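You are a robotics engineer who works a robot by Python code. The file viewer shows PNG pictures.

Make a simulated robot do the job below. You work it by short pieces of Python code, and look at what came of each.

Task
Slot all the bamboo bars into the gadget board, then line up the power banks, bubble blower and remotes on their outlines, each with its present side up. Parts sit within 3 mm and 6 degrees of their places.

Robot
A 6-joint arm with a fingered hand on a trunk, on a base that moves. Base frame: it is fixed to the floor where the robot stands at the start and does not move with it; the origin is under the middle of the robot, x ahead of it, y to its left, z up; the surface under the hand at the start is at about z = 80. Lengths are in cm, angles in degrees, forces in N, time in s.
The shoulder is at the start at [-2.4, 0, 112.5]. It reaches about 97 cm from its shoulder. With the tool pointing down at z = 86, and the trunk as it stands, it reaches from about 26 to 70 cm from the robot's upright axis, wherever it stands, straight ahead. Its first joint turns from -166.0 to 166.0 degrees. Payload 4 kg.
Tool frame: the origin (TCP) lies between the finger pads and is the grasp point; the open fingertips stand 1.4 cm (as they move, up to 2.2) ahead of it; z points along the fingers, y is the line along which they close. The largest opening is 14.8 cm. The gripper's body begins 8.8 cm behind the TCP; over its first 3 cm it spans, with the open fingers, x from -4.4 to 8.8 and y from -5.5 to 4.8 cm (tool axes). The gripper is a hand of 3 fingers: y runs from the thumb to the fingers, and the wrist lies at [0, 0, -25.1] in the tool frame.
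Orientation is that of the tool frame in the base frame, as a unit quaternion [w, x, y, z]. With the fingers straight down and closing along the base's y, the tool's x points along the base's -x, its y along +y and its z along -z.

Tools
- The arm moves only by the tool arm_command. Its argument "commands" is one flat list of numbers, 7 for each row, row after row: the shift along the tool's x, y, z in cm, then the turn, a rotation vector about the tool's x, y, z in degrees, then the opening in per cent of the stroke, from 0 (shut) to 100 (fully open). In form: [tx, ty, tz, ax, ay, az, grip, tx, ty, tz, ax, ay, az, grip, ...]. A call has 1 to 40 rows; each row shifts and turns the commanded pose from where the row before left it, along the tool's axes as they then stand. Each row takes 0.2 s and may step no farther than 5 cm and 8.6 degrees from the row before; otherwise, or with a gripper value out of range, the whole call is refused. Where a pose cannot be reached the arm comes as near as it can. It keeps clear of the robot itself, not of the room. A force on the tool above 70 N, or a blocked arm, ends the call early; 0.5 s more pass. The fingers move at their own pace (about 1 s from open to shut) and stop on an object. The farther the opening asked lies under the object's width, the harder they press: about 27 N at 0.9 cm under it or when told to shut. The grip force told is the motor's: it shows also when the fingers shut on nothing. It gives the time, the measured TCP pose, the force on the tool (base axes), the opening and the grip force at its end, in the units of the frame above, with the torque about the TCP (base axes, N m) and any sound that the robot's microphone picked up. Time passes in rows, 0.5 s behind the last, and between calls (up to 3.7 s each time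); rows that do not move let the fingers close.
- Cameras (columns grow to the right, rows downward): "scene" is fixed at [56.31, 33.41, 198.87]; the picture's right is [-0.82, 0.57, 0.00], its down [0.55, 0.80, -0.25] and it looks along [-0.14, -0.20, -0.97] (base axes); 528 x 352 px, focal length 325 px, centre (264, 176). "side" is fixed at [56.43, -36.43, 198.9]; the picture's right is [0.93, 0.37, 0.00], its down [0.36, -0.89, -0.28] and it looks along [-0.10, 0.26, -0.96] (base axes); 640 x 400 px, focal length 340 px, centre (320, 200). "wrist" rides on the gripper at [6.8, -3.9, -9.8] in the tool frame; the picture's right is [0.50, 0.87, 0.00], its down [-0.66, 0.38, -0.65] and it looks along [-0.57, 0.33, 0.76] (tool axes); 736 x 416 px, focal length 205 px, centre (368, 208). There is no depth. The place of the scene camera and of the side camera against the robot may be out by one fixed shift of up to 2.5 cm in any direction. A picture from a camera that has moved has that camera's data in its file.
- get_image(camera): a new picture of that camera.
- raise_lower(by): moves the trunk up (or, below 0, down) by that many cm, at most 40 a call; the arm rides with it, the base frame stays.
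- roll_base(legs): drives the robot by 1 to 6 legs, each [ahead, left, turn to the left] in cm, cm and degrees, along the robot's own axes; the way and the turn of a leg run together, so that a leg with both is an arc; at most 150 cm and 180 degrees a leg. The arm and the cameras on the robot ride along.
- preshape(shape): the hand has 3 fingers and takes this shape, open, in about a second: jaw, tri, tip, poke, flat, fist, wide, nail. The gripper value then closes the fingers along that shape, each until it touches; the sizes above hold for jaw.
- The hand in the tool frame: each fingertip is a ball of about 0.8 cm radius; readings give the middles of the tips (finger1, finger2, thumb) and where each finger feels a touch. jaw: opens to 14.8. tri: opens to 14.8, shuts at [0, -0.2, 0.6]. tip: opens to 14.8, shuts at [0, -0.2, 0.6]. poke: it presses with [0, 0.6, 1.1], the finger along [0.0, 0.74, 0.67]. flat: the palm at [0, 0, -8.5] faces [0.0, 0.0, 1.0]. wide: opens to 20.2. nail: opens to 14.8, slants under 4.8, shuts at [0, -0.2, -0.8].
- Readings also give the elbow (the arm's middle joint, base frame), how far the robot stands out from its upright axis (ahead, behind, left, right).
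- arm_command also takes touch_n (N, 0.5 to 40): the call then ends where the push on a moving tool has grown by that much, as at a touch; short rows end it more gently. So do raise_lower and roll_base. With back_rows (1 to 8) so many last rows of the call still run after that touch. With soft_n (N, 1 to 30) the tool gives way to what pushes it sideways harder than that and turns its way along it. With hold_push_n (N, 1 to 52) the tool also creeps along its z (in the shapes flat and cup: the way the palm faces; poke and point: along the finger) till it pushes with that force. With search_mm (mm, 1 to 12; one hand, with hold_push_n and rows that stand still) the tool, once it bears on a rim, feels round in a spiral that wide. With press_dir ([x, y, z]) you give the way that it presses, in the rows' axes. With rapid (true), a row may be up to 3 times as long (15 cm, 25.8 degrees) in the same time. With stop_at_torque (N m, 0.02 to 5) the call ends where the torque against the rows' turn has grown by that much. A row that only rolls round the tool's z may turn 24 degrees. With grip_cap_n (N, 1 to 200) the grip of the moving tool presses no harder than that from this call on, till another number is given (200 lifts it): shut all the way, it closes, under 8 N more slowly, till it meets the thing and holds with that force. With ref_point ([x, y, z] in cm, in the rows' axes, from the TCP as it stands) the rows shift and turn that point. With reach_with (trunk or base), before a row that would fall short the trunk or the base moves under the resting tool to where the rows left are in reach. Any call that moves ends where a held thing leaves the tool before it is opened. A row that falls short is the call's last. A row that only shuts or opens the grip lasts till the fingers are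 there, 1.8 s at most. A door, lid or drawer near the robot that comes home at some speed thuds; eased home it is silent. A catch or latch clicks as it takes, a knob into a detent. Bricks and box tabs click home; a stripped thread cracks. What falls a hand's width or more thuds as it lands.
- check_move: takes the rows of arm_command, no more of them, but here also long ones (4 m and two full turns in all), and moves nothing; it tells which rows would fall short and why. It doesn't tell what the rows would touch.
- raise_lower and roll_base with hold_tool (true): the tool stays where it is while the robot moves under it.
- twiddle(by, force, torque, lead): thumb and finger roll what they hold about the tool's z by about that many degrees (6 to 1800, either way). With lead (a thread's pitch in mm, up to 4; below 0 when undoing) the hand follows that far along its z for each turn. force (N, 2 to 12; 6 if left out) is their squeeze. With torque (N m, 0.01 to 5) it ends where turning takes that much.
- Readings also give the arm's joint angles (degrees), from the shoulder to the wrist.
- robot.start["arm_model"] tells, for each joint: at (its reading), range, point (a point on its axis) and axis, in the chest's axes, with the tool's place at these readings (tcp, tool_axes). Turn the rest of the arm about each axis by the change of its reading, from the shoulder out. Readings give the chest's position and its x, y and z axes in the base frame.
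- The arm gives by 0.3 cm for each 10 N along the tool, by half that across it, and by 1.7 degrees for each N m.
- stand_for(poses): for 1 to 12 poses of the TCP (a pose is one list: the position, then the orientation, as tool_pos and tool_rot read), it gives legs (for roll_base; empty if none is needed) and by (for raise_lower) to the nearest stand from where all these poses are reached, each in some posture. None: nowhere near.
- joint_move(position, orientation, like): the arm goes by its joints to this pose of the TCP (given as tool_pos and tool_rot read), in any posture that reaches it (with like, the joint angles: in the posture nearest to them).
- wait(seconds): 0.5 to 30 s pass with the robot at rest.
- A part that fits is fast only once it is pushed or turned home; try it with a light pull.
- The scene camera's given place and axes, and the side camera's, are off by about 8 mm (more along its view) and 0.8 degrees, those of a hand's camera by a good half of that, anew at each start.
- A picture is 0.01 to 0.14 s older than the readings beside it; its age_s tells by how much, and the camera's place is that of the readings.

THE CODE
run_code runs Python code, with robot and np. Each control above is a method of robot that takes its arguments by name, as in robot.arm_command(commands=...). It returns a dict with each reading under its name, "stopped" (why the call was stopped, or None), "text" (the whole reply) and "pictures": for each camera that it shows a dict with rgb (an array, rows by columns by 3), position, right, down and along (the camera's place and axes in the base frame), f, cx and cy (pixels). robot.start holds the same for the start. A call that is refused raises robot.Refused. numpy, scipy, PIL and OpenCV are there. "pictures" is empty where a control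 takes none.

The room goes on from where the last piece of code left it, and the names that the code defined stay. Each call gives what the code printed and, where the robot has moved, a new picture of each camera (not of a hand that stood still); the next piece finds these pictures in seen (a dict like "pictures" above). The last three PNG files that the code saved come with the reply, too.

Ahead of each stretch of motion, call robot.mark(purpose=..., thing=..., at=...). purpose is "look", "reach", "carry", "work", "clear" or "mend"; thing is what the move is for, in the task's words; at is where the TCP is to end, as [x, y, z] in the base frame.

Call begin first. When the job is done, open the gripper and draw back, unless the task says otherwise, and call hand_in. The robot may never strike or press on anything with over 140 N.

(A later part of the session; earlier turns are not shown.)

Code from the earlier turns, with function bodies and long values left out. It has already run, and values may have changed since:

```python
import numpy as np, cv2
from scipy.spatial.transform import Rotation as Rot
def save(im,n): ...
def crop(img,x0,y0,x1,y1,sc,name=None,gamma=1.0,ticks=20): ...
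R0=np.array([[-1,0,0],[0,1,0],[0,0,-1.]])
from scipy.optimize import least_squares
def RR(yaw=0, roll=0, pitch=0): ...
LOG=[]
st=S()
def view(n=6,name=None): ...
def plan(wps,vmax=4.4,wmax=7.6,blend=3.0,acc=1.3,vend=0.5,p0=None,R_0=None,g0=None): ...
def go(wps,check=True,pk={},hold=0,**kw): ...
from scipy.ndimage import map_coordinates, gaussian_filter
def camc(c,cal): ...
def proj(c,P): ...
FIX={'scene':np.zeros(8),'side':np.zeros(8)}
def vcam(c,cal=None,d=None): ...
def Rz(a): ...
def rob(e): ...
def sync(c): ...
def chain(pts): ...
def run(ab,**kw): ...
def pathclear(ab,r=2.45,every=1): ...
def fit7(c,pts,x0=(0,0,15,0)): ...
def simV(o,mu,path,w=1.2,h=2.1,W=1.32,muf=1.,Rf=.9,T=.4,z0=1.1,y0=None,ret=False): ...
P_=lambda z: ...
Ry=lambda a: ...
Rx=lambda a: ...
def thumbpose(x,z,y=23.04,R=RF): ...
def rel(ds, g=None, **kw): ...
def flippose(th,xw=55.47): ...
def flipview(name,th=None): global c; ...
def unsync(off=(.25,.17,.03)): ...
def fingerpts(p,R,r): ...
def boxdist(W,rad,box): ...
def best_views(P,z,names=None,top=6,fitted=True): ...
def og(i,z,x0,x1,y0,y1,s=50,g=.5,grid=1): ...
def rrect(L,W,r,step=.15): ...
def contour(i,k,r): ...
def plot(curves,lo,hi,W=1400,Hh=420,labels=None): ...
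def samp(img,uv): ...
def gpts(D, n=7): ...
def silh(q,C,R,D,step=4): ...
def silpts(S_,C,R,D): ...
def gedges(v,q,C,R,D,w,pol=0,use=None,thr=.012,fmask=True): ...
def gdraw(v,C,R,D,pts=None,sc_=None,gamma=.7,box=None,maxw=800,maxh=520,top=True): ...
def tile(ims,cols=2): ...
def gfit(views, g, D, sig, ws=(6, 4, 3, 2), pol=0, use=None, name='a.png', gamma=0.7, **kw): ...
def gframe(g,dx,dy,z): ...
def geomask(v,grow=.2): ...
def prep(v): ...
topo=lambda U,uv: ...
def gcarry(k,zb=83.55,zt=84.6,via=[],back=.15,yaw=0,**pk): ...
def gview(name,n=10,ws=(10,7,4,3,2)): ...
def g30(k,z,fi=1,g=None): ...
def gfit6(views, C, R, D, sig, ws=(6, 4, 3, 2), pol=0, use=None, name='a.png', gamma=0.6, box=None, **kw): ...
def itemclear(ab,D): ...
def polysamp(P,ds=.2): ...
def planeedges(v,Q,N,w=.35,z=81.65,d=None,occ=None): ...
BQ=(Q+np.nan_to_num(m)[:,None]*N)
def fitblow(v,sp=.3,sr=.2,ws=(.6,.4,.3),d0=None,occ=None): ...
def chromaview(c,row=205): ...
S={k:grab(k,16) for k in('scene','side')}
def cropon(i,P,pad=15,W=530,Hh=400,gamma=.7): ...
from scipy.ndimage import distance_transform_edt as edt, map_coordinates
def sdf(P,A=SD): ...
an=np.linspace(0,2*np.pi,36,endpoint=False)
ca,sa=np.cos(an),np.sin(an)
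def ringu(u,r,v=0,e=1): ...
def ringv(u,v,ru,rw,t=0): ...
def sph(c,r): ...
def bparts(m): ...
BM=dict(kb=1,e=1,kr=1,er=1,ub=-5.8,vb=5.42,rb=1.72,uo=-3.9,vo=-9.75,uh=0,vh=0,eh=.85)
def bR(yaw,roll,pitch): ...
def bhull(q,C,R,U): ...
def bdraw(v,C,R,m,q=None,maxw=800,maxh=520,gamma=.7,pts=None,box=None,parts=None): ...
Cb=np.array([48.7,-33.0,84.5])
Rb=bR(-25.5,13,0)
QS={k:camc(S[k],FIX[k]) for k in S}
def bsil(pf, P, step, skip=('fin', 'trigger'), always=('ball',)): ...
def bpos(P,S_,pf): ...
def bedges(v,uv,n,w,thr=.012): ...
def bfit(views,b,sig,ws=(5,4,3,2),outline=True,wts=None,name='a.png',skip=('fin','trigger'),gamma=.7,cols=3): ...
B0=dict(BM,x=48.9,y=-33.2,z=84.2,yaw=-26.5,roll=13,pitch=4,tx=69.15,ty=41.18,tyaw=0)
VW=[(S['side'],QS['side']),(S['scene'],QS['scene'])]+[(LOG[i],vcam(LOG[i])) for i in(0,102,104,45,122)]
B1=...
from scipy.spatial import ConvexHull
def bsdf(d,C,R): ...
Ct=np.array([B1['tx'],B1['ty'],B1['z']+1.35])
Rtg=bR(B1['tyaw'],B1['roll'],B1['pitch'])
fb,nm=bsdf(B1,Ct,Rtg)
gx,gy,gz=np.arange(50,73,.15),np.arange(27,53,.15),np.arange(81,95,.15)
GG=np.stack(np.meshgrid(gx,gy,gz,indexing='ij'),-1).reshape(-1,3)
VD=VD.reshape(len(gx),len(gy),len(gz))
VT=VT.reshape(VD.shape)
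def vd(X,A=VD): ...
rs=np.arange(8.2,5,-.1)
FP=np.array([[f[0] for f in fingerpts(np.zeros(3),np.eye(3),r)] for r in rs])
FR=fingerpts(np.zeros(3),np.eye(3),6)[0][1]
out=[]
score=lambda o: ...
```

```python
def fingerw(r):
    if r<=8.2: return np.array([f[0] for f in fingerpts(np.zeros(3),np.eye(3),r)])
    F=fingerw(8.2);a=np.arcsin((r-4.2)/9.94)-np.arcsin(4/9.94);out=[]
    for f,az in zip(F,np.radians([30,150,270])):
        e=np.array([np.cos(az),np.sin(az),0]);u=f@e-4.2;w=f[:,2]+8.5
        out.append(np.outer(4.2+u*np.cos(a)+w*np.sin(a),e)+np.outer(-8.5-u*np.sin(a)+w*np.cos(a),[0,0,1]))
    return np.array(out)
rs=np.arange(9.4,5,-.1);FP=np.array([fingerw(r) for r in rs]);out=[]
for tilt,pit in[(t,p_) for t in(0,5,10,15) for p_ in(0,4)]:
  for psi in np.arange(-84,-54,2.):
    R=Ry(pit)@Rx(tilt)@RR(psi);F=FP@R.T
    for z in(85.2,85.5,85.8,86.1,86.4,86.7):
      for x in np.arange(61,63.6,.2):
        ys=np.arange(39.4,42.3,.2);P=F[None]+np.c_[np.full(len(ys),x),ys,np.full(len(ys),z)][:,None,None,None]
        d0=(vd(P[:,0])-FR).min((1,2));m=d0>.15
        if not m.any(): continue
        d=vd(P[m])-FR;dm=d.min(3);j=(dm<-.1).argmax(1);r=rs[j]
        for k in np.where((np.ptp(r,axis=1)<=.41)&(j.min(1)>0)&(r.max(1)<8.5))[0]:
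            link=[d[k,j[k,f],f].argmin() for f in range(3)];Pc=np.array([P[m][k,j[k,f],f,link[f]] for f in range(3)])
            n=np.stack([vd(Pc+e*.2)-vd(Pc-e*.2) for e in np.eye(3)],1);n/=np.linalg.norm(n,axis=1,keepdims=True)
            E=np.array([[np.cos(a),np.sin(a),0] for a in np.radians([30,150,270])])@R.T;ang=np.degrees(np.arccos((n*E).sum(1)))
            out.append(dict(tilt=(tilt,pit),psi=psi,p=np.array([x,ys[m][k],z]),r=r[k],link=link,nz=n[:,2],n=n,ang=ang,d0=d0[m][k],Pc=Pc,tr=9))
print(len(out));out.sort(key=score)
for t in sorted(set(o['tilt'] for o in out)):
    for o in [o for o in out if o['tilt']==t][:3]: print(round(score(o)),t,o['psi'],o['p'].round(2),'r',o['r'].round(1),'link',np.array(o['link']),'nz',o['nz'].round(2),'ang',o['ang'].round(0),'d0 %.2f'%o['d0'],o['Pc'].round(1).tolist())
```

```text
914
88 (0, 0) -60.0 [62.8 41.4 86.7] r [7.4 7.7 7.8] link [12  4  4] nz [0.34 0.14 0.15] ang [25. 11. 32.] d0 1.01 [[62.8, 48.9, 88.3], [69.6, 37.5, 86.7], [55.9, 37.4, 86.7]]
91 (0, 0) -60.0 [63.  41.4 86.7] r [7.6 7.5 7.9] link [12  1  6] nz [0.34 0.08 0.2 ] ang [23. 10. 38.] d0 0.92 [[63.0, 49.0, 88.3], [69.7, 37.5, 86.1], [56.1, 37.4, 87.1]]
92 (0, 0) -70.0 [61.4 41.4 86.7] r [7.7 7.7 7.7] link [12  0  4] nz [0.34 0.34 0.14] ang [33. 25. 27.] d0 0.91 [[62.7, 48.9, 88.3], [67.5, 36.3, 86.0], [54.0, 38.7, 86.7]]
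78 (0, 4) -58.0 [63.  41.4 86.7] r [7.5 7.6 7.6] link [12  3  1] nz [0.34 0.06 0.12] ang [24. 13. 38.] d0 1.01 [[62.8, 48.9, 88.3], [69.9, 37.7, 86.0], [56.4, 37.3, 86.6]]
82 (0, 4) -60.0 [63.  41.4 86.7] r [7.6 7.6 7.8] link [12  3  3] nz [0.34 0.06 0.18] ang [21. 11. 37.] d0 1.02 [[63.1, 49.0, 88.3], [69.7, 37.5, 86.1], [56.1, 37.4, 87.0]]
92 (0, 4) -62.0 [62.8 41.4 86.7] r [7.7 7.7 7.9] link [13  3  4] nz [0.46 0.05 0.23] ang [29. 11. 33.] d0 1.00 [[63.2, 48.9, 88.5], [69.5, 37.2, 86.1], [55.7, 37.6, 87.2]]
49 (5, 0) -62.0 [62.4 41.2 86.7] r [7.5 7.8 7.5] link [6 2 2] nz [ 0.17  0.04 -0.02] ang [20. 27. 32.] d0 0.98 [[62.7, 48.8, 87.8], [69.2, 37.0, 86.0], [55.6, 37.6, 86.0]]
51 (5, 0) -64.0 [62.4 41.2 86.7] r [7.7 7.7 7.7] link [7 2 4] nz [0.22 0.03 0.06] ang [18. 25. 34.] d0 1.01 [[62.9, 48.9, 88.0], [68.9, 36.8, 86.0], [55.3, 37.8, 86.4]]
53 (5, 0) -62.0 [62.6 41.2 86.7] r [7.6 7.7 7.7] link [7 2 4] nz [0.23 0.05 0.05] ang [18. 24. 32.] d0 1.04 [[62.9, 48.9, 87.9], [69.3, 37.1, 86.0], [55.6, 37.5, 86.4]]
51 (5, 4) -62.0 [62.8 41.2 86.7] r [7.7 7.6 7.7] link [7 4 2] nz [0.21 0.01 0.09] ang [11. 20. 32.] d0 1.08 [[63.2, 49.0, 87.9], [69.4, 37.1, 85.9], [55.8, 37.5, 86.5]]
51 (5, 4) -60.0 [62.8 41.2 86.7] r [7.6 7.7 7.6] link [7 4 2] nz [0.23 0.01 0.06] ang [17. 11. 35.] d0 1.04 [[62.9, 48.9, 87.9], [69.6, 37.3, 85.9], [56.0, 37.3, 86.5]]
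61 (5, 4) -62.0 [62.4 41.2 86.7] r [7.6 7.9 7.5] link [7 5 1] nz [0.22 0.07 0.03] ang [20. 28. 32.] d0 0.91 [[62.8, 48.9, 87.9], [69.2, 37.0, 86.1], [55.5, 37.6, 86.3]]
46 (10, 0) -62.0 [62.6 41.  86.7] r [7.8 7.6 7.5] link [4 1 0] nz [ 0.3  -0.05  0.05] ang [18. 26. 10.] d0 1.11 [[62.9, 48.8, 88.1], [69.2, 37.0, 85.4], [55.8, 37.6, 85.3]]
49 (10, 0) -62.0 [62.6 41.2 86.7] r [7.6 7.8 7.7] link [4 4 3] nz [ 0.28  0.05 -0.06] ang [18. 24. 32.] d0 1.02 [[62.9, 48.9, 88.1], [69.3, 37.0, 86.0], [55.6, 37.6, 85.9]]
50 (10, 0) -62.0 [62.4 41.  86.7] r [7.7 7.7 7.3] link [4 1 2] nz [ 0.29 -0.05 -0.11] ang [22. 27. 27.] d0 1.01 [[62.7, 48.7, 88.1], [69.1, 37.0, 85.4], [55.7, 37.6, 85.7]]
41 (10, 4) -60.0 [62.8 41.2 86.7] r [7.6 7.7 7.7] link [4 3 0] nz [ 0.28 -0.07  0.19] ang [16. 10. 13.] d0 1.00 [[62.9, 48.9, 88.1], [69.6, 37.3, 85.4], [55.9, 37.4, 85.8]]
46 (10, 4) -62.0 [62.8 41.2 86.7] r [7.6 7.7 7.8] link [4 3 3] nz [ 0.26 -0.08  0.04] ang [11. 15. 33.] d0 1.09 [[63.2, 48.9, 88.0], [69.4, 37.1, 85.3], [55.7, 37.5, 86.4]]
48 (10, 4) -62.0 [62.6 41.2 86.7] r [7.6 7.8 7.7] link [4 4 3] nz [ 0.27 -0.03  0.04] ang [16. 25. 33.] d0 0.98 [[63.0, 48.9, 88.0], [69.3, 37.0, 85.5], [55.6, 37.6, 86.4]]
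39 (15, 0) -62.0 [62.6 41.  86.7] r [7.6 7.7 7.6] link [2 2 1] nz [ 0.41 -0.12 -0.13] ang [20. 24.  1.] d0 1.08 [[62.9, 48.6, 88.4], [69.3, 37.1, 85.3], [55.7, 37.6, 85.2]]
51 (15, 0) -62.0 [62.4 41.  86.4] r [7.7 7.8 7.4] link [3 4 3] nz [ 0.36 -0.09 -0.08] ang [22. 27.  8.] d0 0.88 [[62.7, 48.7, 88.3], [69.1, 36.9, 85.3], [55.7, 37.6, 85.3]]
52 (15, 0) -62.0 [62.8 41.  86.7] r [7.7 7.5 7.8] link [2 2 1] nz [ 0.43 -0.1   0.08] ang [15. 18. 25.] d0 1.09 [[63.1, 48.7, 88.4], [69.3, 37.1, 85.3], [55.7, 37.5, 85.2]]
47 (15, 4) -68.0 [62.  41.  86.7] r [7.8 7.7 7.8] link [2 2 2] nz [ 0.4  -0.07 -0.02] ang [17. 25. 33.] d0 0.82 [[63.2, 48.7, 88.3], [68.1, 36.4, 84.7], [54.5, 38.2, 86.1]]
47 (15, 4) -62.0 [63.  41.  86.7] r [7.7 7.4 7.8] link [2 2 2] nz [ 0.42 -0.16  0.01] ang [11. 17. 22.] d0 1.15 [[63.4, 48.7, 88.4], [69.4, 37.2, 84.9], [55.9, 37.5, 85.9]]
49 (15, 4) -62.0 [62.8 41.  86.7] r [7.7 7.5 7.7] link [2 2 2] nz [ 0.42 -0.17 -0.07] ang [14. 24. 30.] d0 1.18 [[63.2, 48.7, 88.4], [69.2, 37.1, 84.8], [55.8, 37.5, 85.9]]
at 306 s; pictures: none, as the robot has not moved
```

```python
rs=np.arange(8.2,6.4,-.05);FP=np.array([fingerw(r) for r in rs]);out=[]
for tilt,pit in[(t,p_) for t in(3,5,7,9) for p_ in(0,2)]:
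  for psi in np.arange(-74,-59,1.5):
    R=Ry(pit)@Rx(tilt)@RR(psi);F=FP@R.T
    for z in(86.6,86.8,87.0,87.2):
      for x in np.arange(61.4,63.1,.1):
        ys=np.arange(40.6,41.8,.1);P=F[None]+np.c_[np.full(len(ys),x),ys,np.full(len(ys),z)][:,None,None,None]
        d0=np.min([(vd(P[:,0]+[0,0,h])-FR).min((1,2)) for h in(0,.5,1,1.5,2.2)],0);m=d0>.2
        if not m.any(): continue
        d=vd(P[m])-FR;dm=d.min(3);j=(dm<-.1).argmax(1);r=rs[j]
        for k in np.where((np.ptp(r,axis=1)<=.31)&(j.min(1)>0))[0]:
            link=[d[k,j[k,f],f].argmin() for f in range(3)];Pc=np.array([P[m][k,j[k,f],f,link[f]] for f in range(3)])
            n=np.stack([vd(Pc+e*.2)-vd(Pc-e*.2) for e in np.eye(3)],1);n/=np.linalg.norm(n,axis=1,keepdims=True)
            E=np.array([[np.cos(a),np.sin(a),0] for a in np.radians([30,150,270])])@R.T;ang=np.degrees(np.arccos((n*E).sum(1)))
            out.append(dict(tilt=(tilt,pit),psi=psi,p=np.array([x,ys[m][k],z]),r=r[k],link=link,nz=n[:,2],n=n,ang=ang,d0=d0[m][k],Pc=Pc,tr=9))
score=lambda o:o['ang'].max()*.6+o['ang'].mean()*.4+60*np.clip(o['nz'],0,None).sum()+25*np.ptp(o['r'])-60*o['d0']+30*max(0,o['Pc'][1,0]-68.6)
print(len(out));out.sort(key=score)
for t in sorted(set(o['tilt'] for o in out)):
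    for o in [o for o in out if o['tilt']==t][:3]: print(round(score(o)),t,o['psi'],o['p'].round(2),'r',o['r'].round(2),'link',np.array(o['link']),'nz',o['nz'].round(2),'ang',o['ang'].round(0),'d0 %.2f'%o['d0'],o['Pc'].round(1).tolist())
print(out[0]['n'].round(2))
```

```text
525
36 (3, 0) -68.0 [61.8 41.2 87.2] r [7.65 7.75 7.7 ] link [4 0 1] nz [0.12 0.11 0.08] ang [22. 30. 28.] d0 0.23 [[62.9, 48.9, 87.6], [68.1, 36.3, 86.2], [54.5, 38.3, 86.5]]
37 (3, 0) -65.0 [62.2 41.2 87.2] r [7.6  7.65 7.65] link [4 0 1] nz [0.12 0.12 0.08] ang [19. 25. 35.] d0 0.28 [[62.9, 49.0, 87.6], [68.6, 36.7, 86.2], [55.1, 37.9, 86.5]]
39 (3, 0) -66.5 [62.  41.2 87.2] r [7.6  7.7  7.65] link [4 0 1] nz [0.12 0.11 0.09] ang [21. 23. 37.] d0 0.26 [[62.9, 48.9, 87.6], [68.4, 36.5, 86.2], [54.8, 38.1, 86.5]]
35 (3, 2) -65.0 [62.2 41.2 87.2] r [7.6 7.7 7.6] link [4 0 0] nz [0.11 0.04 0.11] ang [19. 24. 35.] d0 0.26 [[62.9, 49.0, 87.6], [68.6, 36.7, 86.0], [55.1, 37.9, 86.5]]
42 (3, 2) -65.0 [62.3 41.2 87.2] r [7.65 7.65 7.65] link [6 0 0] nz [0.22 0.04 0.11] ang [18. 24. 35.] d0 0.25 [[63.0, 49.0, 88.0], [68.7, 36.7, 86.0], [55.1, 37.9, 86.5]]
43 (3, 2) -63.5 [62.4 41.2 87.2] r [7.6 7.7 7.6] link [4 0 0] nz [0.11 0.05 0.1 ] ang [17. 26. 34.] d0 0.27 [[62.9, 49.0, 87.6], [69.0, 36.9, 86.0], [55.4, 37.8, 86.5]]
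37 (5, 0) -65.0 [62.1 41.1 87.2] r [7.65 7.7  7.5 ] link [4 0 0] nz [0.2  0.06 0.01] ang [22. 24. 35.] d0 0.27 [[62.8, 48.9, 87.9], [68.6, 36.6, 86.1], [55.1, 37.9, 86.2]]
40 (5, 0) -65.0 [62.1 41.1 87. ] r [7.7 7.7 7.5] link [5 1 0] nz [ 0.2   0.06 -0.05] ang [21. 24. 35.] d0 0.20 [[62.8, 48.9, 87.9], [68.6, 36.6, 86.1], [55.1, 37.9, 86.0]]
40 (5, 0) -66.5 [62.  41.2 87. ] r [7.65 7.75 7.7 ] link [5 1 2] nz [0.2  0.04 0.04] ang [21. 23. 37.] d0 0.21 [[62.9, 48.9, 87.9], [68.4, 36.5, 86.0], [54.8, 38.1, 86.4]]
41 (5, 2) -68.0 [61.9 41.2 87.2] r [7.65 7.75 7.75] link [5 1 1] nz [0.26 0.03 0.12] ang [21. 26. 30.] d0 0.23 [[63.0, 48.9, 88.0], [68.1, 36.4, 86.0], [54.5, 38.3, 86.6]]
43 (5, 2) -66.5 [62.1 41.2 87.2] r [7.65 7.75 7.75] link [5 1 0] nz [0.26 0.04 0.07] ang [20. 23. 37.] d0 0.23 [[63.0, 48.9, 88.0], [68.5, 36.5, 86.0], [54.8, 38.1, 86.4]]
44 (5, 2) -65.0 [62.2 41.2 87.2] r [7.55 7.75 7.65] link [4 1 0] nz [0.19 0.05 0.06] ang [20. 24. 35.] d0 0.23 [[62.9, 48.9, 87.9], [68.7, 36.7, 86.0], [55.0, 38.0, 86.4]]
31 (7, 0) -65.0 [62.2 41.1 87.2] r [7.65 7.65 7.6 ] link [3 0 0] nz [ 0.24  0.01 -0.02] ang [21. 24. 35.] d0 0.30 [[62.9, 48.9, 88.0], [68.6, 36.7, 85.9], [55.1, 37.9, 86.1]]
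34 (7, 0) -68.0 [61.9 41.1 87.2] r [7.7 7.7 7.7] link [3 1 1] nz [0.24 0.05 0.03] ang [20. 26. 33.] d0 0.24 [[63.0, 48.9, 88.0], [68.1, 36.3, 86.1], [54.6, 38.2, 86.3]]
36 (7, 0) -65.0 [62.3 41.1 87.2] r [7.65 7.6  7.65] link [3 0 1] nz [0.24 0.01 0.02] ang [18. 24. 35.] d0 0.26 [[63.0, 48.9, 88.0], [68.7, 36.7, 85.9], [55.2, 37.9, 86.2]]
33 (7, 2) -65.0 [62.3 41.1 87.2] r [7.65 7.65 7.65] link [3 1 0] nz [ 0.22 -0.    0.03] ang [17. 24. 35.] d0 0.28 [[63.0, 48.9, 88.0], [68.7, 36.7, 85.9], [55.1, 37.9, 86.3]]
38 (7, 2) -65.0 [62.4 41.1 87.2] r [7.7 7.6 7.7] link [3 0 0] nz [ 0.22 -0.01  0.03] ang [14. 24. 35.] d0 0.26 [[63.1, 48.9, 88.0], [68.8, 36.7, 85.7], [55.2, 37.9, 86.3]]
38 (7, 2) -65.0 [62.2 41.1 87.2] r [7.65 7.7  7.6 ] link [3 2 0] nz [0.23 0.06 0.03] ang [20. 25. 35.] d0 0.28 [[62.9, 48.9, 88.0], [68.6, 36.6, 86.1], [55.1, 37.9, 86.3]]
36 (9, 0) -65.0 [62.2 41.  87.2] r [7.7  7.6  7.55] link [2 0 0] nz [ 0.29 -0.01 -0.05] ang [21. 24. 35.] d0 0.28 [[62.9, 48.8, 88.1], [68.6, 36.7, 85.8], [55.2, 37.9, 86.0]]
37 (9, 0) -65.0 [62.1 41.  87.2] r [7.65 7.7  7.5 ] link [2 1 0] nz [ 0.29  0.01 -0.05] ang [23. 25. 35.] d0 0.31 [[62.8, 48.8, 88.1], [68.6, 36.6, 85.9], [55.1, 37.9, 86.0]]
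37 (9, 0) -65.0 [62.2 41.1 87. ] r [7.65 7.7  7.65] link [3 2 1] nz [ 0.28  0.01 -0.06] ang [21. 25. 35.] d0 0.26 [[62.9, 48.8, 88.0], [68.7, 36.7, 85.9], [55.1, 37.9, 85.9]]
35 (9, 2) -66.5 [62.1 41.1 87.2] r [7.65 7.7  7.7 ] link [2 0 0] nz [ 0.26 -0.02  0.01] ang [18. 23. 37.] d0 0.25 [[63.0, 48.9, 88.0], [68.4, 36.6, 85.5], [54.8, 38.1, 86.2]]
36 (9, 2) -65.0 [62.3 41.1 87. ] r [7.7 7.7 7.7] link [3 1 0] nz [ 0.25 -0.02 -0.04] ang [17. 24. 35.] d0 0.24 [[63.0, 48.9, 88.0], [68.7, 36.7, 85.5], [55.1, 37.9, 86.0]]
36 (9, 2) -66.5 [62.1 41.1 87. ] r [7.7 7.7 7.7] link [3 1 1] nz [ 0.25 -0.03  0.01] ang [18. 23. 37.] d0 0.20 [[63.0, 48.9, 88.0], [68.4, 36.5, 85.5], [54.8, 38.1, 86.2]]
[[-0.24  0.94  0.24]
 [ 0.52 -0.85  0.01]
 [-0.5  -0.87 -0.02]]
at 306 s; pictures: none, as the robot has not moved
```

```python
GPT=np.array([62.17,41.13,87.15]);GRT=Ry(.5)@Rx(5.5)@RR(-65.5)
def bgrasp(d):
    Rd=Rz(d['yaw']-d['tyaw']);return np.array([d['x'],d['y'],d['z']])+Rd@(GPT-[d['tx'],d['ty'],d['z']+1.35]),Rd@GRT
pg,Rg=bgrasp(B1);print(pg,Rot.from_matrix(Rg@R0.T).as_euler('ZYX',degrees=True))
ph=pg+[0,0,5.6]
wps=[(st.p+[-1.2,-1.6,3.6],None,62),([46,14,93.5],RR(-150),90),(ph+[0,3,1.6],Rg,100),(ph,Rg,100)]
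pk=dict(blend=3,vmax=4.6)
ab=plan(wps,**pk);print(len(ab),pathclear(ab),pathclear(ab[1:]))
robot.mark(purpose='reach',thing='bubble blower',at=pg.round(1).tolist())
go(wps,pk=pk,hold=1)
c=view(12,'overbl');c['d']=np.array([-.2,-.15,0,0,0,0.]);sync(c);prep(c)
save(crop(c['rgb'],0,0,736,416,2,gamma=.7),'b.png')
save(bdraw(c,np.array([B1['x'],B1['y'],B1['z']]),bR(B1['yaw'],B1['roll'],B1['pitch']),B1,None,1400,900),'a.png')
```

```text
[ 42.61364161 -30.15742897  85.8       ] [-92.98379963   5.21144085   1.83012517]
23 {'mirror': (4.4, 'hand', 0), 'cabinet': (1.0, 'hand', 0)} {'mirror': (5.1, 'hand', 0), 'cabinet': (2.2, 'hand', 0)}
t 311.3 stop None | p [42.91, -30.09, 91.99] rv [  5.4   2.4 -93.1] F [0.8, -0.6, -0.3] M [0.0, -0.02, -0.03] gap 14.58 gf 0.1
    {'fingertips': [[7.11, 4.11, 0.46], [-7.11, 4.15, 0.46], [-0.04, -8.15, 0.6]], 'joint angles': [48.4, 38.9, 0.0, 87.4, 13.3, 51.8, -53.7], "joints allow a turn about the tool's z of": [220.0, -120.0], 'robot x, y, heading': [6.33, 9.77, 0.0], 'chest position': [0.61, 10.08, 112.92]}
    rows 24 err [0.3  0.07 0.59] [-0.22  0.11 -0.09]
   pose [ 42.73 -30.32  91.93] [  5.38   2.44 -92.99]
at 311 s; pictures: scene, wrist, side, b.png, a.png
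```

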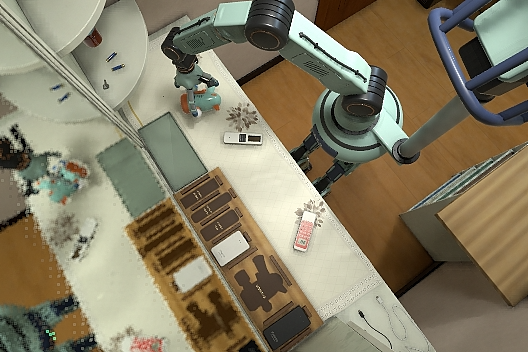

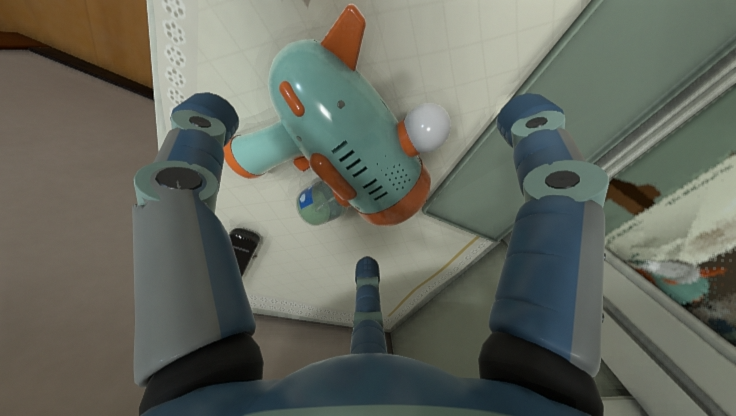

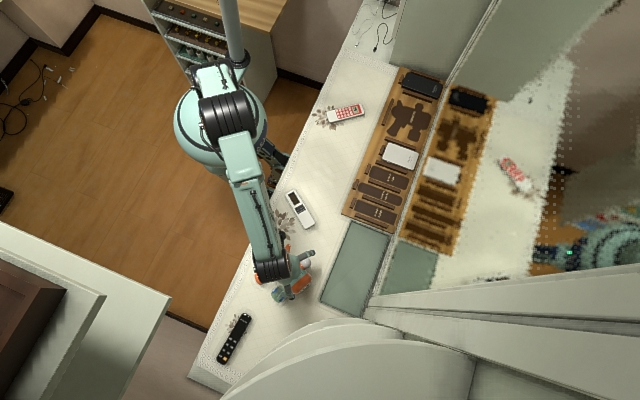

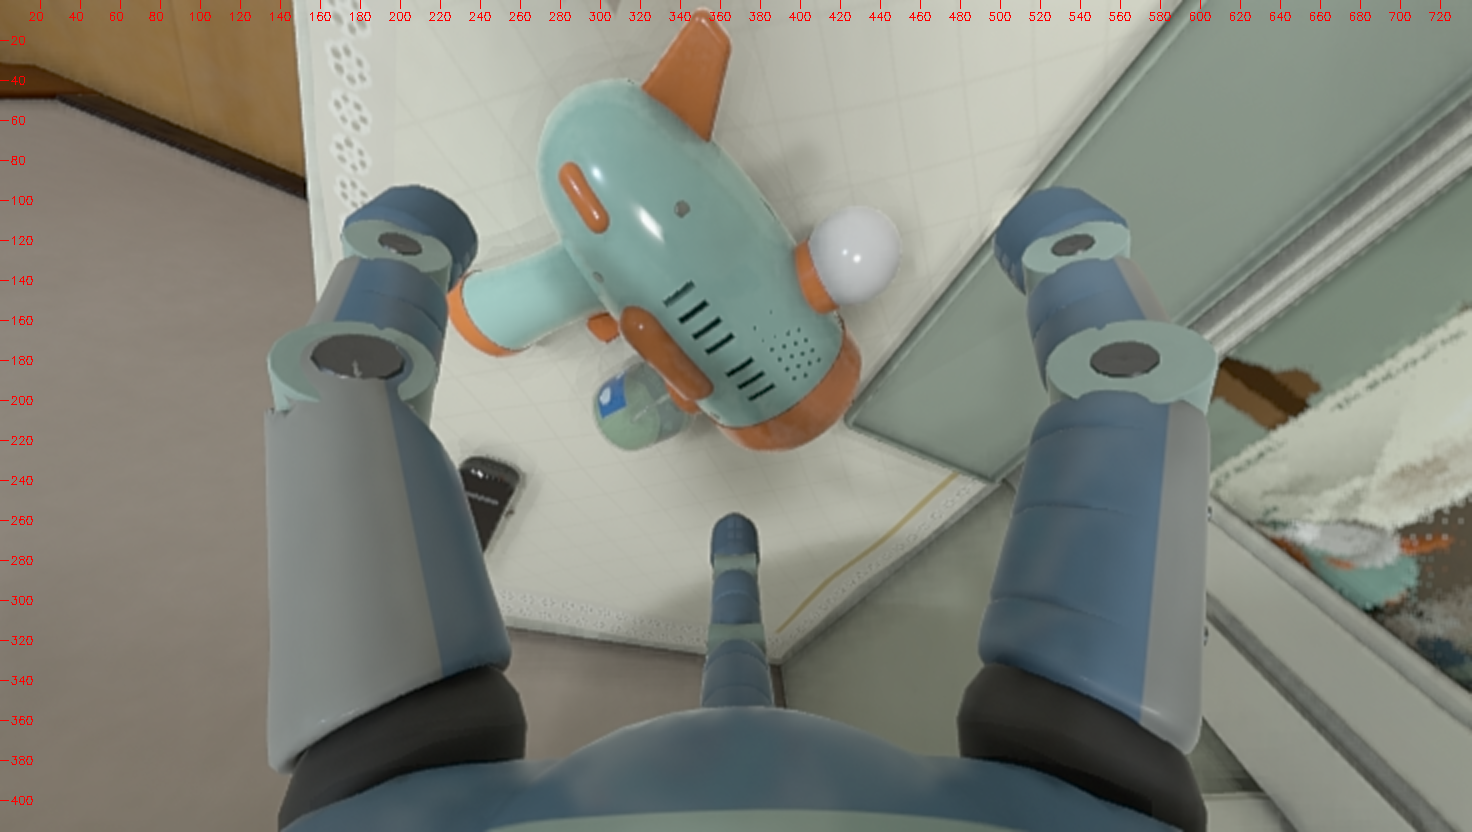

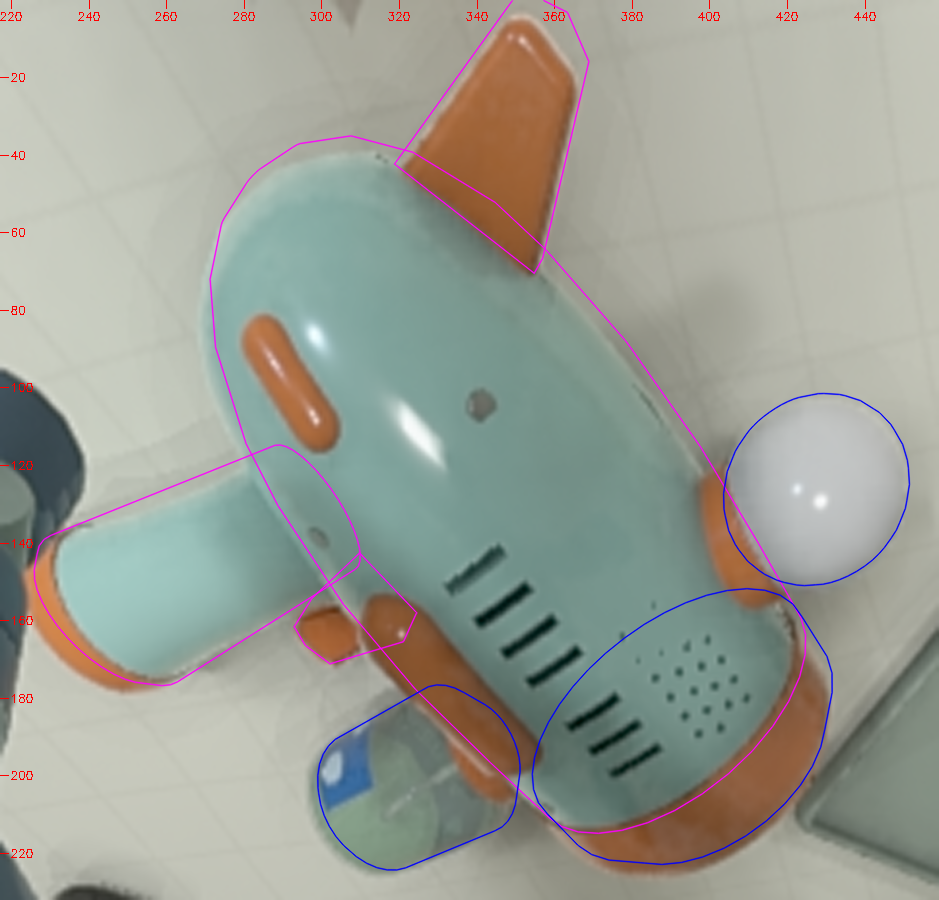

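```python
def bcam(v,d,ws=(5,3,2),sp=.3,sr=.15,d0=None):
    C=np.array([d['x'],d['y'],d['z']]);R=bR(d['yaw'],d['roll'],d['pitch']);P=bparts(d);x=np.array(v['d'],float);x0=x.copy() if d0 is None else np.array(d0,float)
    def pf(x):
        q=vcam(v,d=x)
        def f(U):
            Pw=C+U@R.T
            return proj(q,Pw) if ((Pw-q['position'])@q['along']).min()>.3 else None
        return f
    for w in ws:
        S_=bsil(pf(x),P,3);uv=bpos(P,S_,pf(x));n=np.array([s_[4] for s_ in S_]);ok,m=bedges(v,uv,n,w);S_=[s_ for s_,o in zip(S_,ok) if o];m=m[ok];n=n[ok]
        r=lambda x:np.sum((bpos(P,S_,pf(x))-m)*n,1)
        x=least_squares(lambda x:np.r_[rob(r(x)/.7),(x-x0)/np.array([sp]*3+[sr]*3)],x,x_scale=.05).x
    v['d']=x;print('   bcam n',len(m),'med',np.median(np.abs(r(x))).round(2),'d',x.round(2))
_bp0=bparts
def bparts(m):
    P=_bp0(m)
    prof=[(-2.8,3.85,0),(-4,3.87,0),(-5,3.88,0),(-6.2,3.88,0),(-7.5,3.86,0),(-8.6,3.79,0),(-9.8,3.66,0),(-10.8,3.5,0),(-11.85,3.27,0),(-12.9,2.93,0),(-13.6,2.6,0),(-14.2,2.22,0),(-14.6,1.87,0),(-14.95,1.45,0),(-15.2,1.0,0),(-15.4,.3,0)]
    kn=[-2.8,-7.5,-11.85,-14.2,-15.4];dr=[m.get('r%d'%i,0) for i in range(4)]+[0]
    P['body']=np.concatenate([ringu(u+m.get('du',0)*max(0,(-u-11)/4.4),r*m['kb']+np.interp(-u,[-k for k in kn],dr),m.get('vr',0)*max(0,(-u-7)/8.4),m['e']) for u,r,v in prof])
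    return P
B1.update(r0=0,r1=0,r2=0,r3=0,du=0,vr=.15)
cb=c;dflt=[-.2,-.15,0,0,0,0]
for it in range(2):
    bcam(cb,B1,d0=dflt)
    VW=[(cb,vcam(cb)),(S['side'],QS['side']),(S['scene'],QS['scene'])]+[(LOG[i],vcam(LOG[i])) for i in(0,102,104,45)]
    B1=bfit(VW,B1,dict(x=.3,y=.3,z=.3,yaw=2,roll=2,pitch=2,tx=.3,ty=.3,tyaw=2,r0=.1,r1=.1,r2=.1,r3=.1,du=.2,vr=.2,e=.04,kr=.02,er=.02,ub=.2,vb=.2,rb=.1,uo=.2,vo=.2,uh=.2,vh=.2,eh=.1),ws=(3,2),wts=[1.3,.8,.4,.8,.7,.7,.7],cols=4)
bcam(cb,B1,d0=dflt);sync(cb)
save(bdraw(c,np.array([B1['x'],B1['y'],B1['z']]),bR(B1['yaw'],B1['roll'],B1['pitch']),B1,None,1400,900),'b.png')
```

```text
bcam n 199 med 0.56 d [-0.19  0.03 -0.08  0.01  0.01 -0.22]
  n [198, 138, 92, 127, 57, 50, 38, 230] med [0.31, 0.28, 0.26, 0.31, 0.67, 0.64, 0.46, 0.07] 
  {'x': 48.85, 'y': -33.48, 'z': 84.36, 'yaw': -27.81, 'roll': 15.45, 'pitch': 1.78, 'tx': 69.23, 'ty': 41.07, 'tyaw': -0.52, 'r0': 0.03, 'r1': -0.07, 'r2': -0.14, 'r3': 0.08, 'du': 0.02, 'vr': 0.1, 'e': 1.05, 'kr': 1.01, 'er': 1.0, 'ub': -5.86, 'vb': 5.55, 'rb': 1.74, 'uo': -3.74, 'vo': -9.63, 'uh': 0.22, 'vh': -0.28, 'eh': 0.62}
   bcam n 198 med 0.36 d [-0.2   0.03 -0.08  0.01 -0.05 -0.23]
  n [197, 138, 93, 125, 56, 49, 38, 234] med [0.28, 0.26, 0.25, 0.29, 0.65, 0.66, 0.52, 0.07] 
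  {'x': 48.84, 'y': -33.48, 'z': 84.38, 'yaw': -27.88, 'roll': 15.56, 'pitch': 1.65, 'tx': 69.23, 'ty': 41.06, 'tyaw': -0.71, 'r0': 0.05, 'r1': -0.09, 'r2': -0.14, 'r3': 0.1, 'du': 0.02, 'vr': 0.1, 'e': 1.05, 'kr': 1.0, 'er': 1.01, 'ub': -5.87, 'vb': 5.55, 'rb': 1.73, 'uo': -3.72, 'vo': -9.64, 'uh': 0.25, 'vh': -0.31, 'eh': 0.61}
   bcam n 198 med 0.34 d [-0.2   0.03 -0.08  0.03 -0.06 -0.23]
   pose [ 42.73 -30.14  91.85] [  5.45   2.41 -93.22]
at 311 s; pictures: a.png, b.png
```

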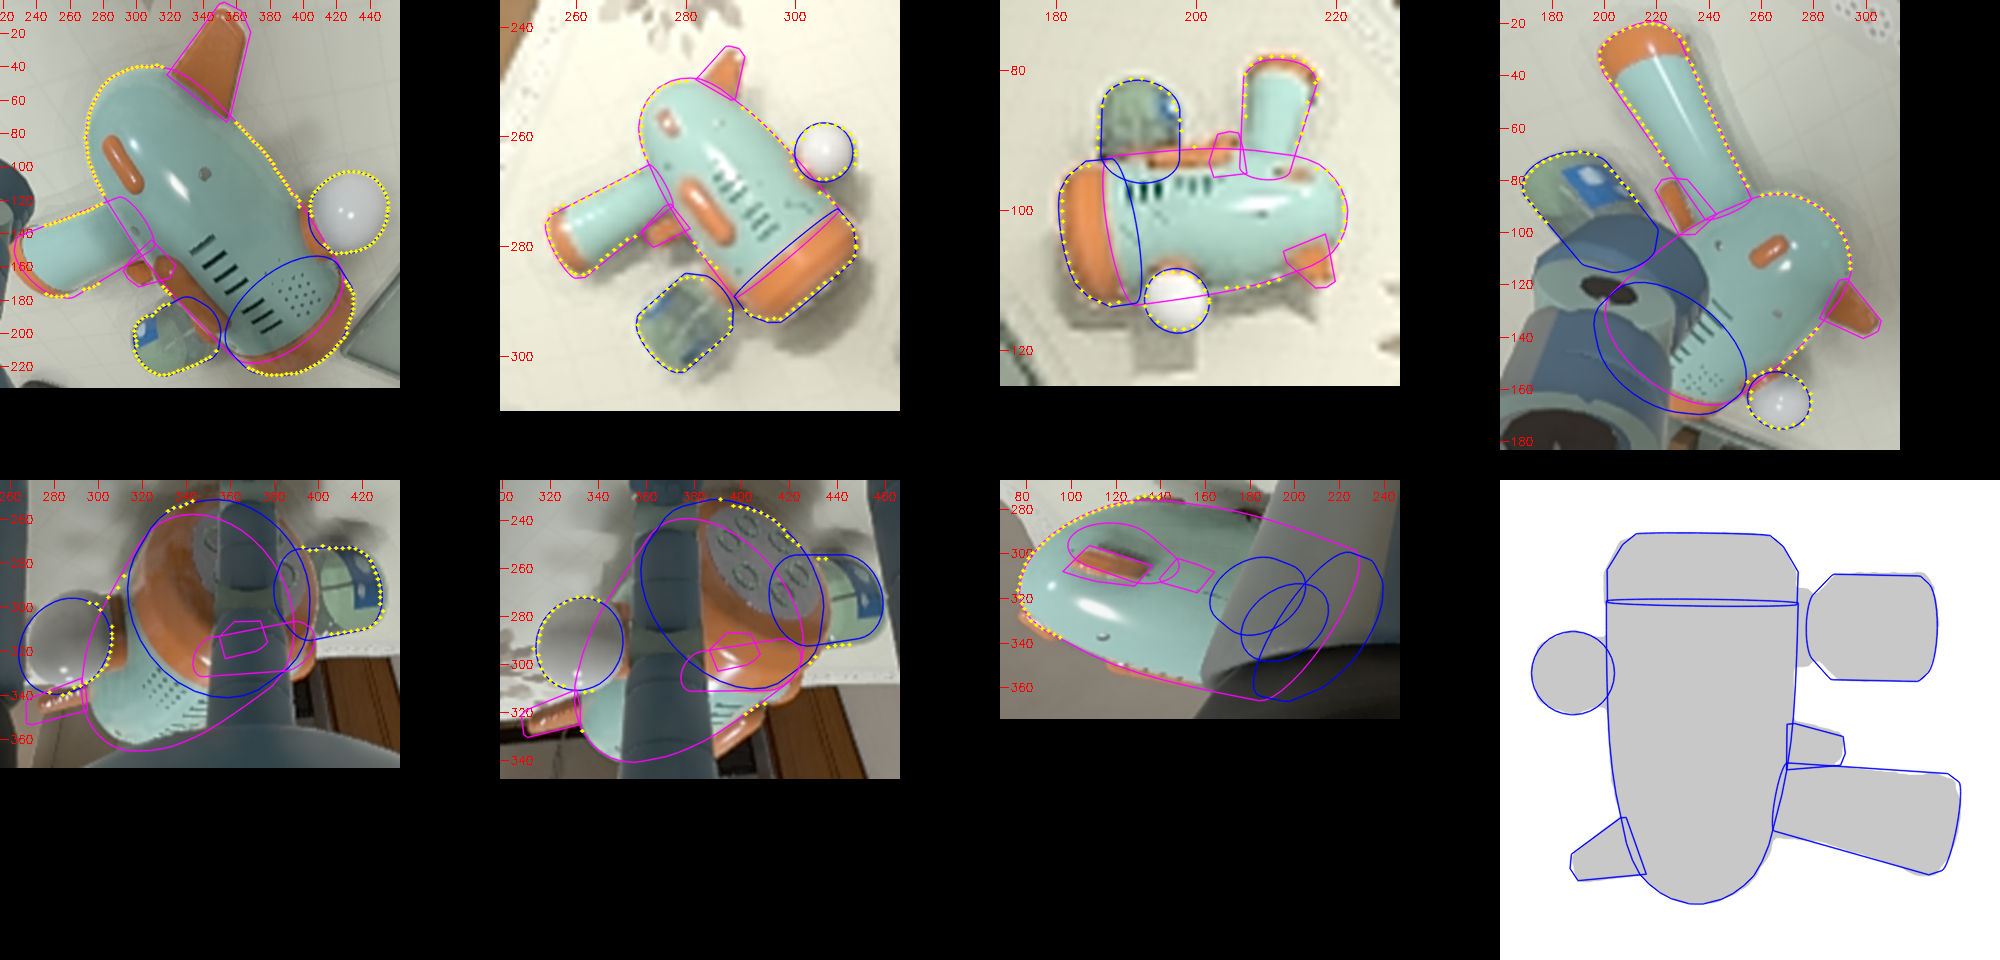

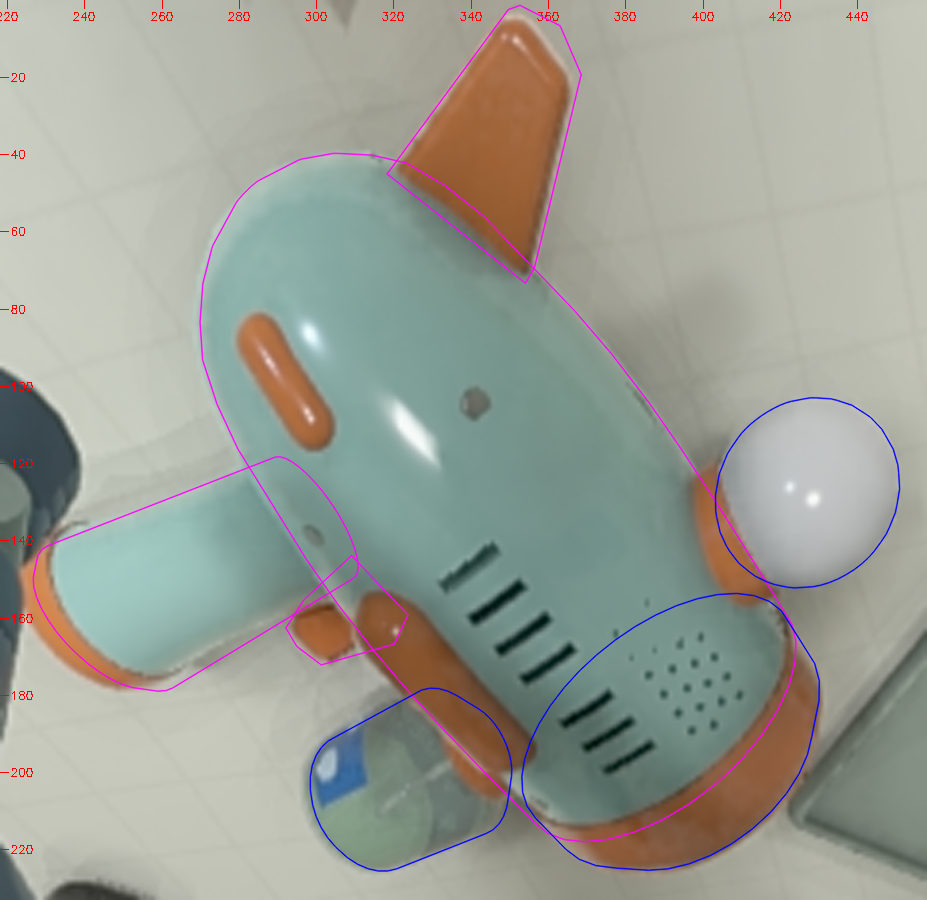

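```python
pg,Rg=bgrasp(B1);print(pg-st.p)
r=run(chain([(pg+[0,0,3.4],Rg,100,2),(pg+[0,0,1.9],Rg,100,2)]),touch_n=4)
c=view(12,'atbl');c['d']=cb['d'].copy();c['d'][3:]=0;prep(c);bcam(c,B1,ws=(8,5,3,2));sync(c);print(pg-st.p,Rot.from_matrix(Rg@st.R.T).as_rotvec(degrees=True))
Cb,Rb=np.array([B1['x'],B1['y'],B1['z']]),bR(B1['yaw'],B1['roll'],B1['pitch'])
save(bdraw(c,Cb,Rb,B1,None,1400,900),'a.png')
fb,nm=bsdf(B1,Cb,Rb)
for h in(1.9,1.2,.6,0):
    print(h,[(round(float((fb(F_)[0].min(1)-FR).min()),2),nm[fb(F_)[0].min(0).argmin()]) for F_ in (pg+[0,0,h]+fingerw(8.2)@Rg.T)])
```

```text
[-0.13901031 -0.04591092 -6.05476065]
t 313.4 stop None | p [42.82, -30.08, 87.76] rv [  5.4   2.6 -92.5] F [0.4, -0.3, 0.0] M [0.0, 0.01, 0.0] gap 14.58 gf 0.0
    {'fingertips': [[7.11, 4.11, 0.46], [-7.11, 4.15, 0.46], [-0.04, -8.15, 0.6]], 'joint angles': [48.0, 42.7, 0.0, 88.0, 14.1, 47.5, -55.2], "joints allow a turn about the tool's z of": [220.0, -110.0], 'robot x, y, heading': [6.33, 9.77, 0.0], 'chest position': [0.61, 10.09, 112.92]}
    rows 4 err [0.23 0.11 0.06]
   bcam n 221 med 0.48 d [-0.17 -0.   -0.04  0.03  0.05 -0.27]
   pose [ 42.64 -30.14  87.7 ] [  5.32   2.57 -92.74]
[-0.04546196 -0.05134742 -1.90138876] [ 0.17562328 -0.21636235  0.10460446]
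1.9 [(0.85, 'ball'), (0.68, 'ring'), (0.73, 'body')]
1.2 [(0.56, 'ball'), (0.49, 'ring'), (0.5, 'body')]
0.6 [(0.35, 'ball'), (0.38, 'ring'), (0.39, 'body')]
0 [(0.15, 'ball'), (0.28, 'ring'), (0.3, 'body')]
at 313 s; pictures: scene, wrist, side, a.png
```

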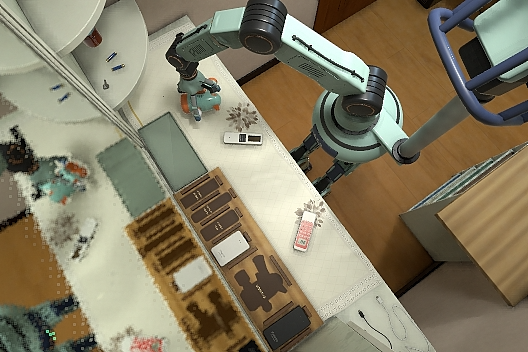

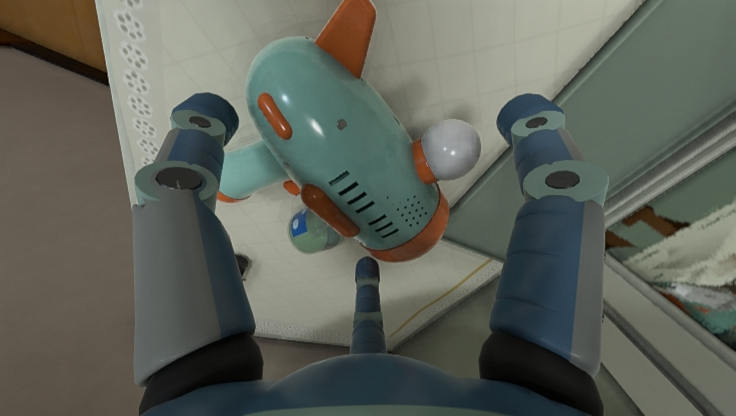

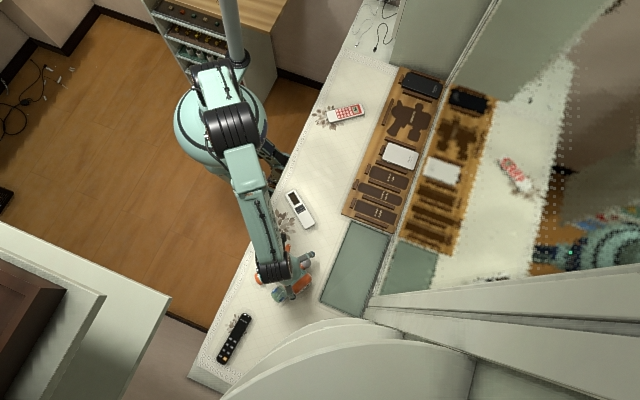

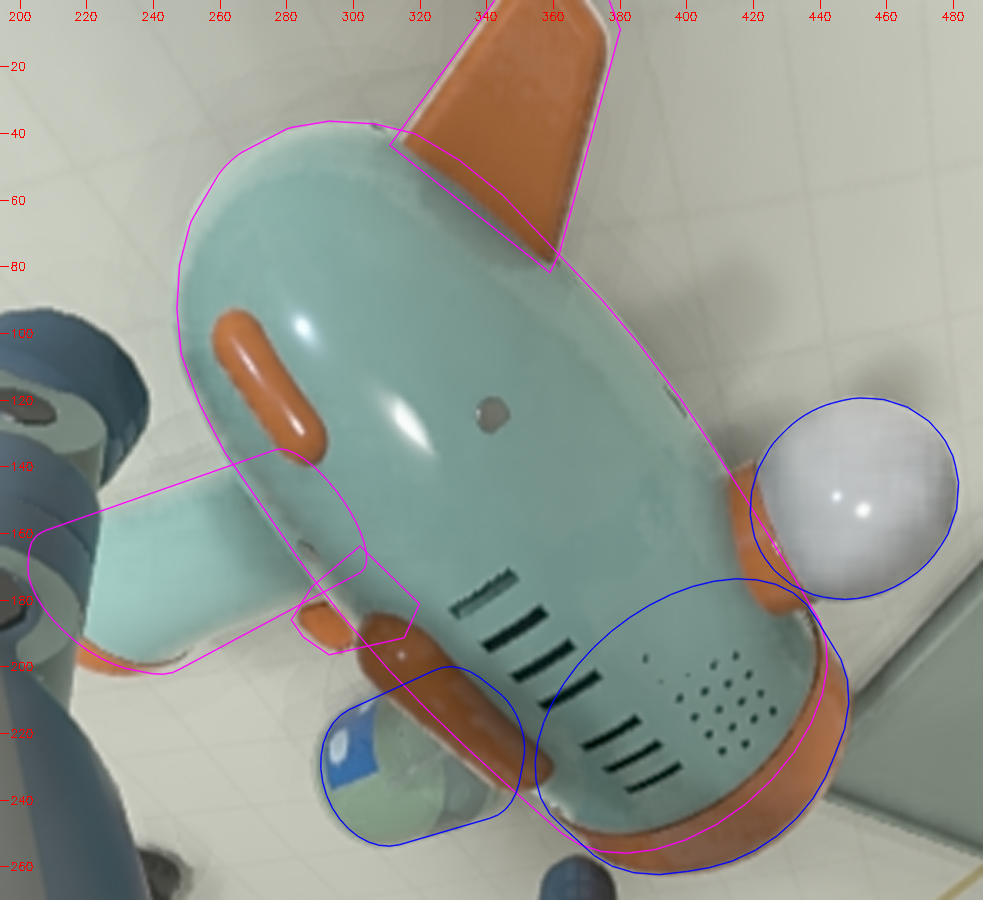

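```python
pg2=pg+Rz(-27)@[0,.07,0]
r=run(chain([(pg2+[0,0,.5],Rg,100,2),(pg2,Rg,100,2)]),touch_n=4)
assert r['stopped'] is None
r=run(chain([(None,None,94,1),(None,None,87,1),(None,None,80,1),(None,None,80,1)]),grip_cap_n=16)
print(r['touch'],[round(float(np.hypot(*t[:2])),2) for t in r['fingertips']],r['finger_force'])
cp_=c;c=view(12,'gripbl');c['d']=cp_['d'].copy();c['d'][3:]=0;prep(c);sync(c);cg=c
Bg=bfit([(c,vcam(c))],B1,dict(x=.3,y=.3,z=.15,yaw=2,roll=2,pitch=2),ws=(8,5,3,2),outline=False)
print({k:round(Bg[k]-B1[k],2) for k in('x','y','z','yaw','roll','pitch')})
```

```text
t 314.7 stop None | p [42.84, -30.13, 85.78] rv [  5.9   2.6 -92.5] F [-0.6, 0.4, 0.2] M [0.03, -0.03, 0.0] gap 14.58 gf 0.1
    {'fingertips': [[7.11, 4.11, 0.46], [-7.11, 4.15, 0.46], [-0.04, -8.15, 0.6]], 'joint angles': [48.1, 44.9, 0.0, 87.7, 15.2, 45.9, -56.3], "joints allow a turn about the tool's z of": [230.0, -110.0], 'robot x, y, heading': [6.33, 9.77, 0.0], 'chest position': [0.61, 10.1, 112.92]}
    rows 4 err [ 0.21 -0.01 -0.02]
t 316.1 stop None | p [42.88, -30.23, 85.85] rv [  5.6   2.4 -92.5] F [-0.1, -1.9, 0.9] M [-0.04, 0.02, 0.02] gap 13.92 gf 16.3
    {'mean force': [0.02, -0.63, 0.41], 'fingertips': [[6.52, 3.7, 0.74], [-6.55, 3.59, 0.75], [-0.07, -7.4, 0.77]], 'touch': [[5.97, 3.7, 0.26], [-5.85, 3.62, 0.56], [0.29, -6.97, 0.57]], 'joint angles': [48.1, 44.8, 0.0, 87.7, 15.1, 45.8, -56.2], "joints allow a turn about the tool's z of": [230.0, -110.0], 'robot x, y, heading': [6.33, 9.77, 0.0], 'chest position': [0.6, 10.09, 112.92]}
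    rows 4 err [ 0.04 -0.1   0.07]
[[5.97, 3.7, 0.26], [-5.85, 3.62, 0.56], [0.29, -6.97, 0.57]] [7.5, 7.47, 7.4] 16.3
   pose [ 42.64 -30.15  85.84] [  5.68   2.5  -92.41]
  n [198] med [0.54] 
  {'x': 48.8, 'y': -33.35, 'z': 84.53, 'yaw': -28.97, 'roll': 15.81, 'pitch': 0.32}
{'x': np.float64(-0.04), 'y': np.float64(0.12), 'z': np.float64(0.14), 'yaw': np.float64(-1.09), 'roll': np.float64(0.25), 'pitch': np.float64(-1.33)}
at 316 s; pictures: scene, wrist, side, a.png
```

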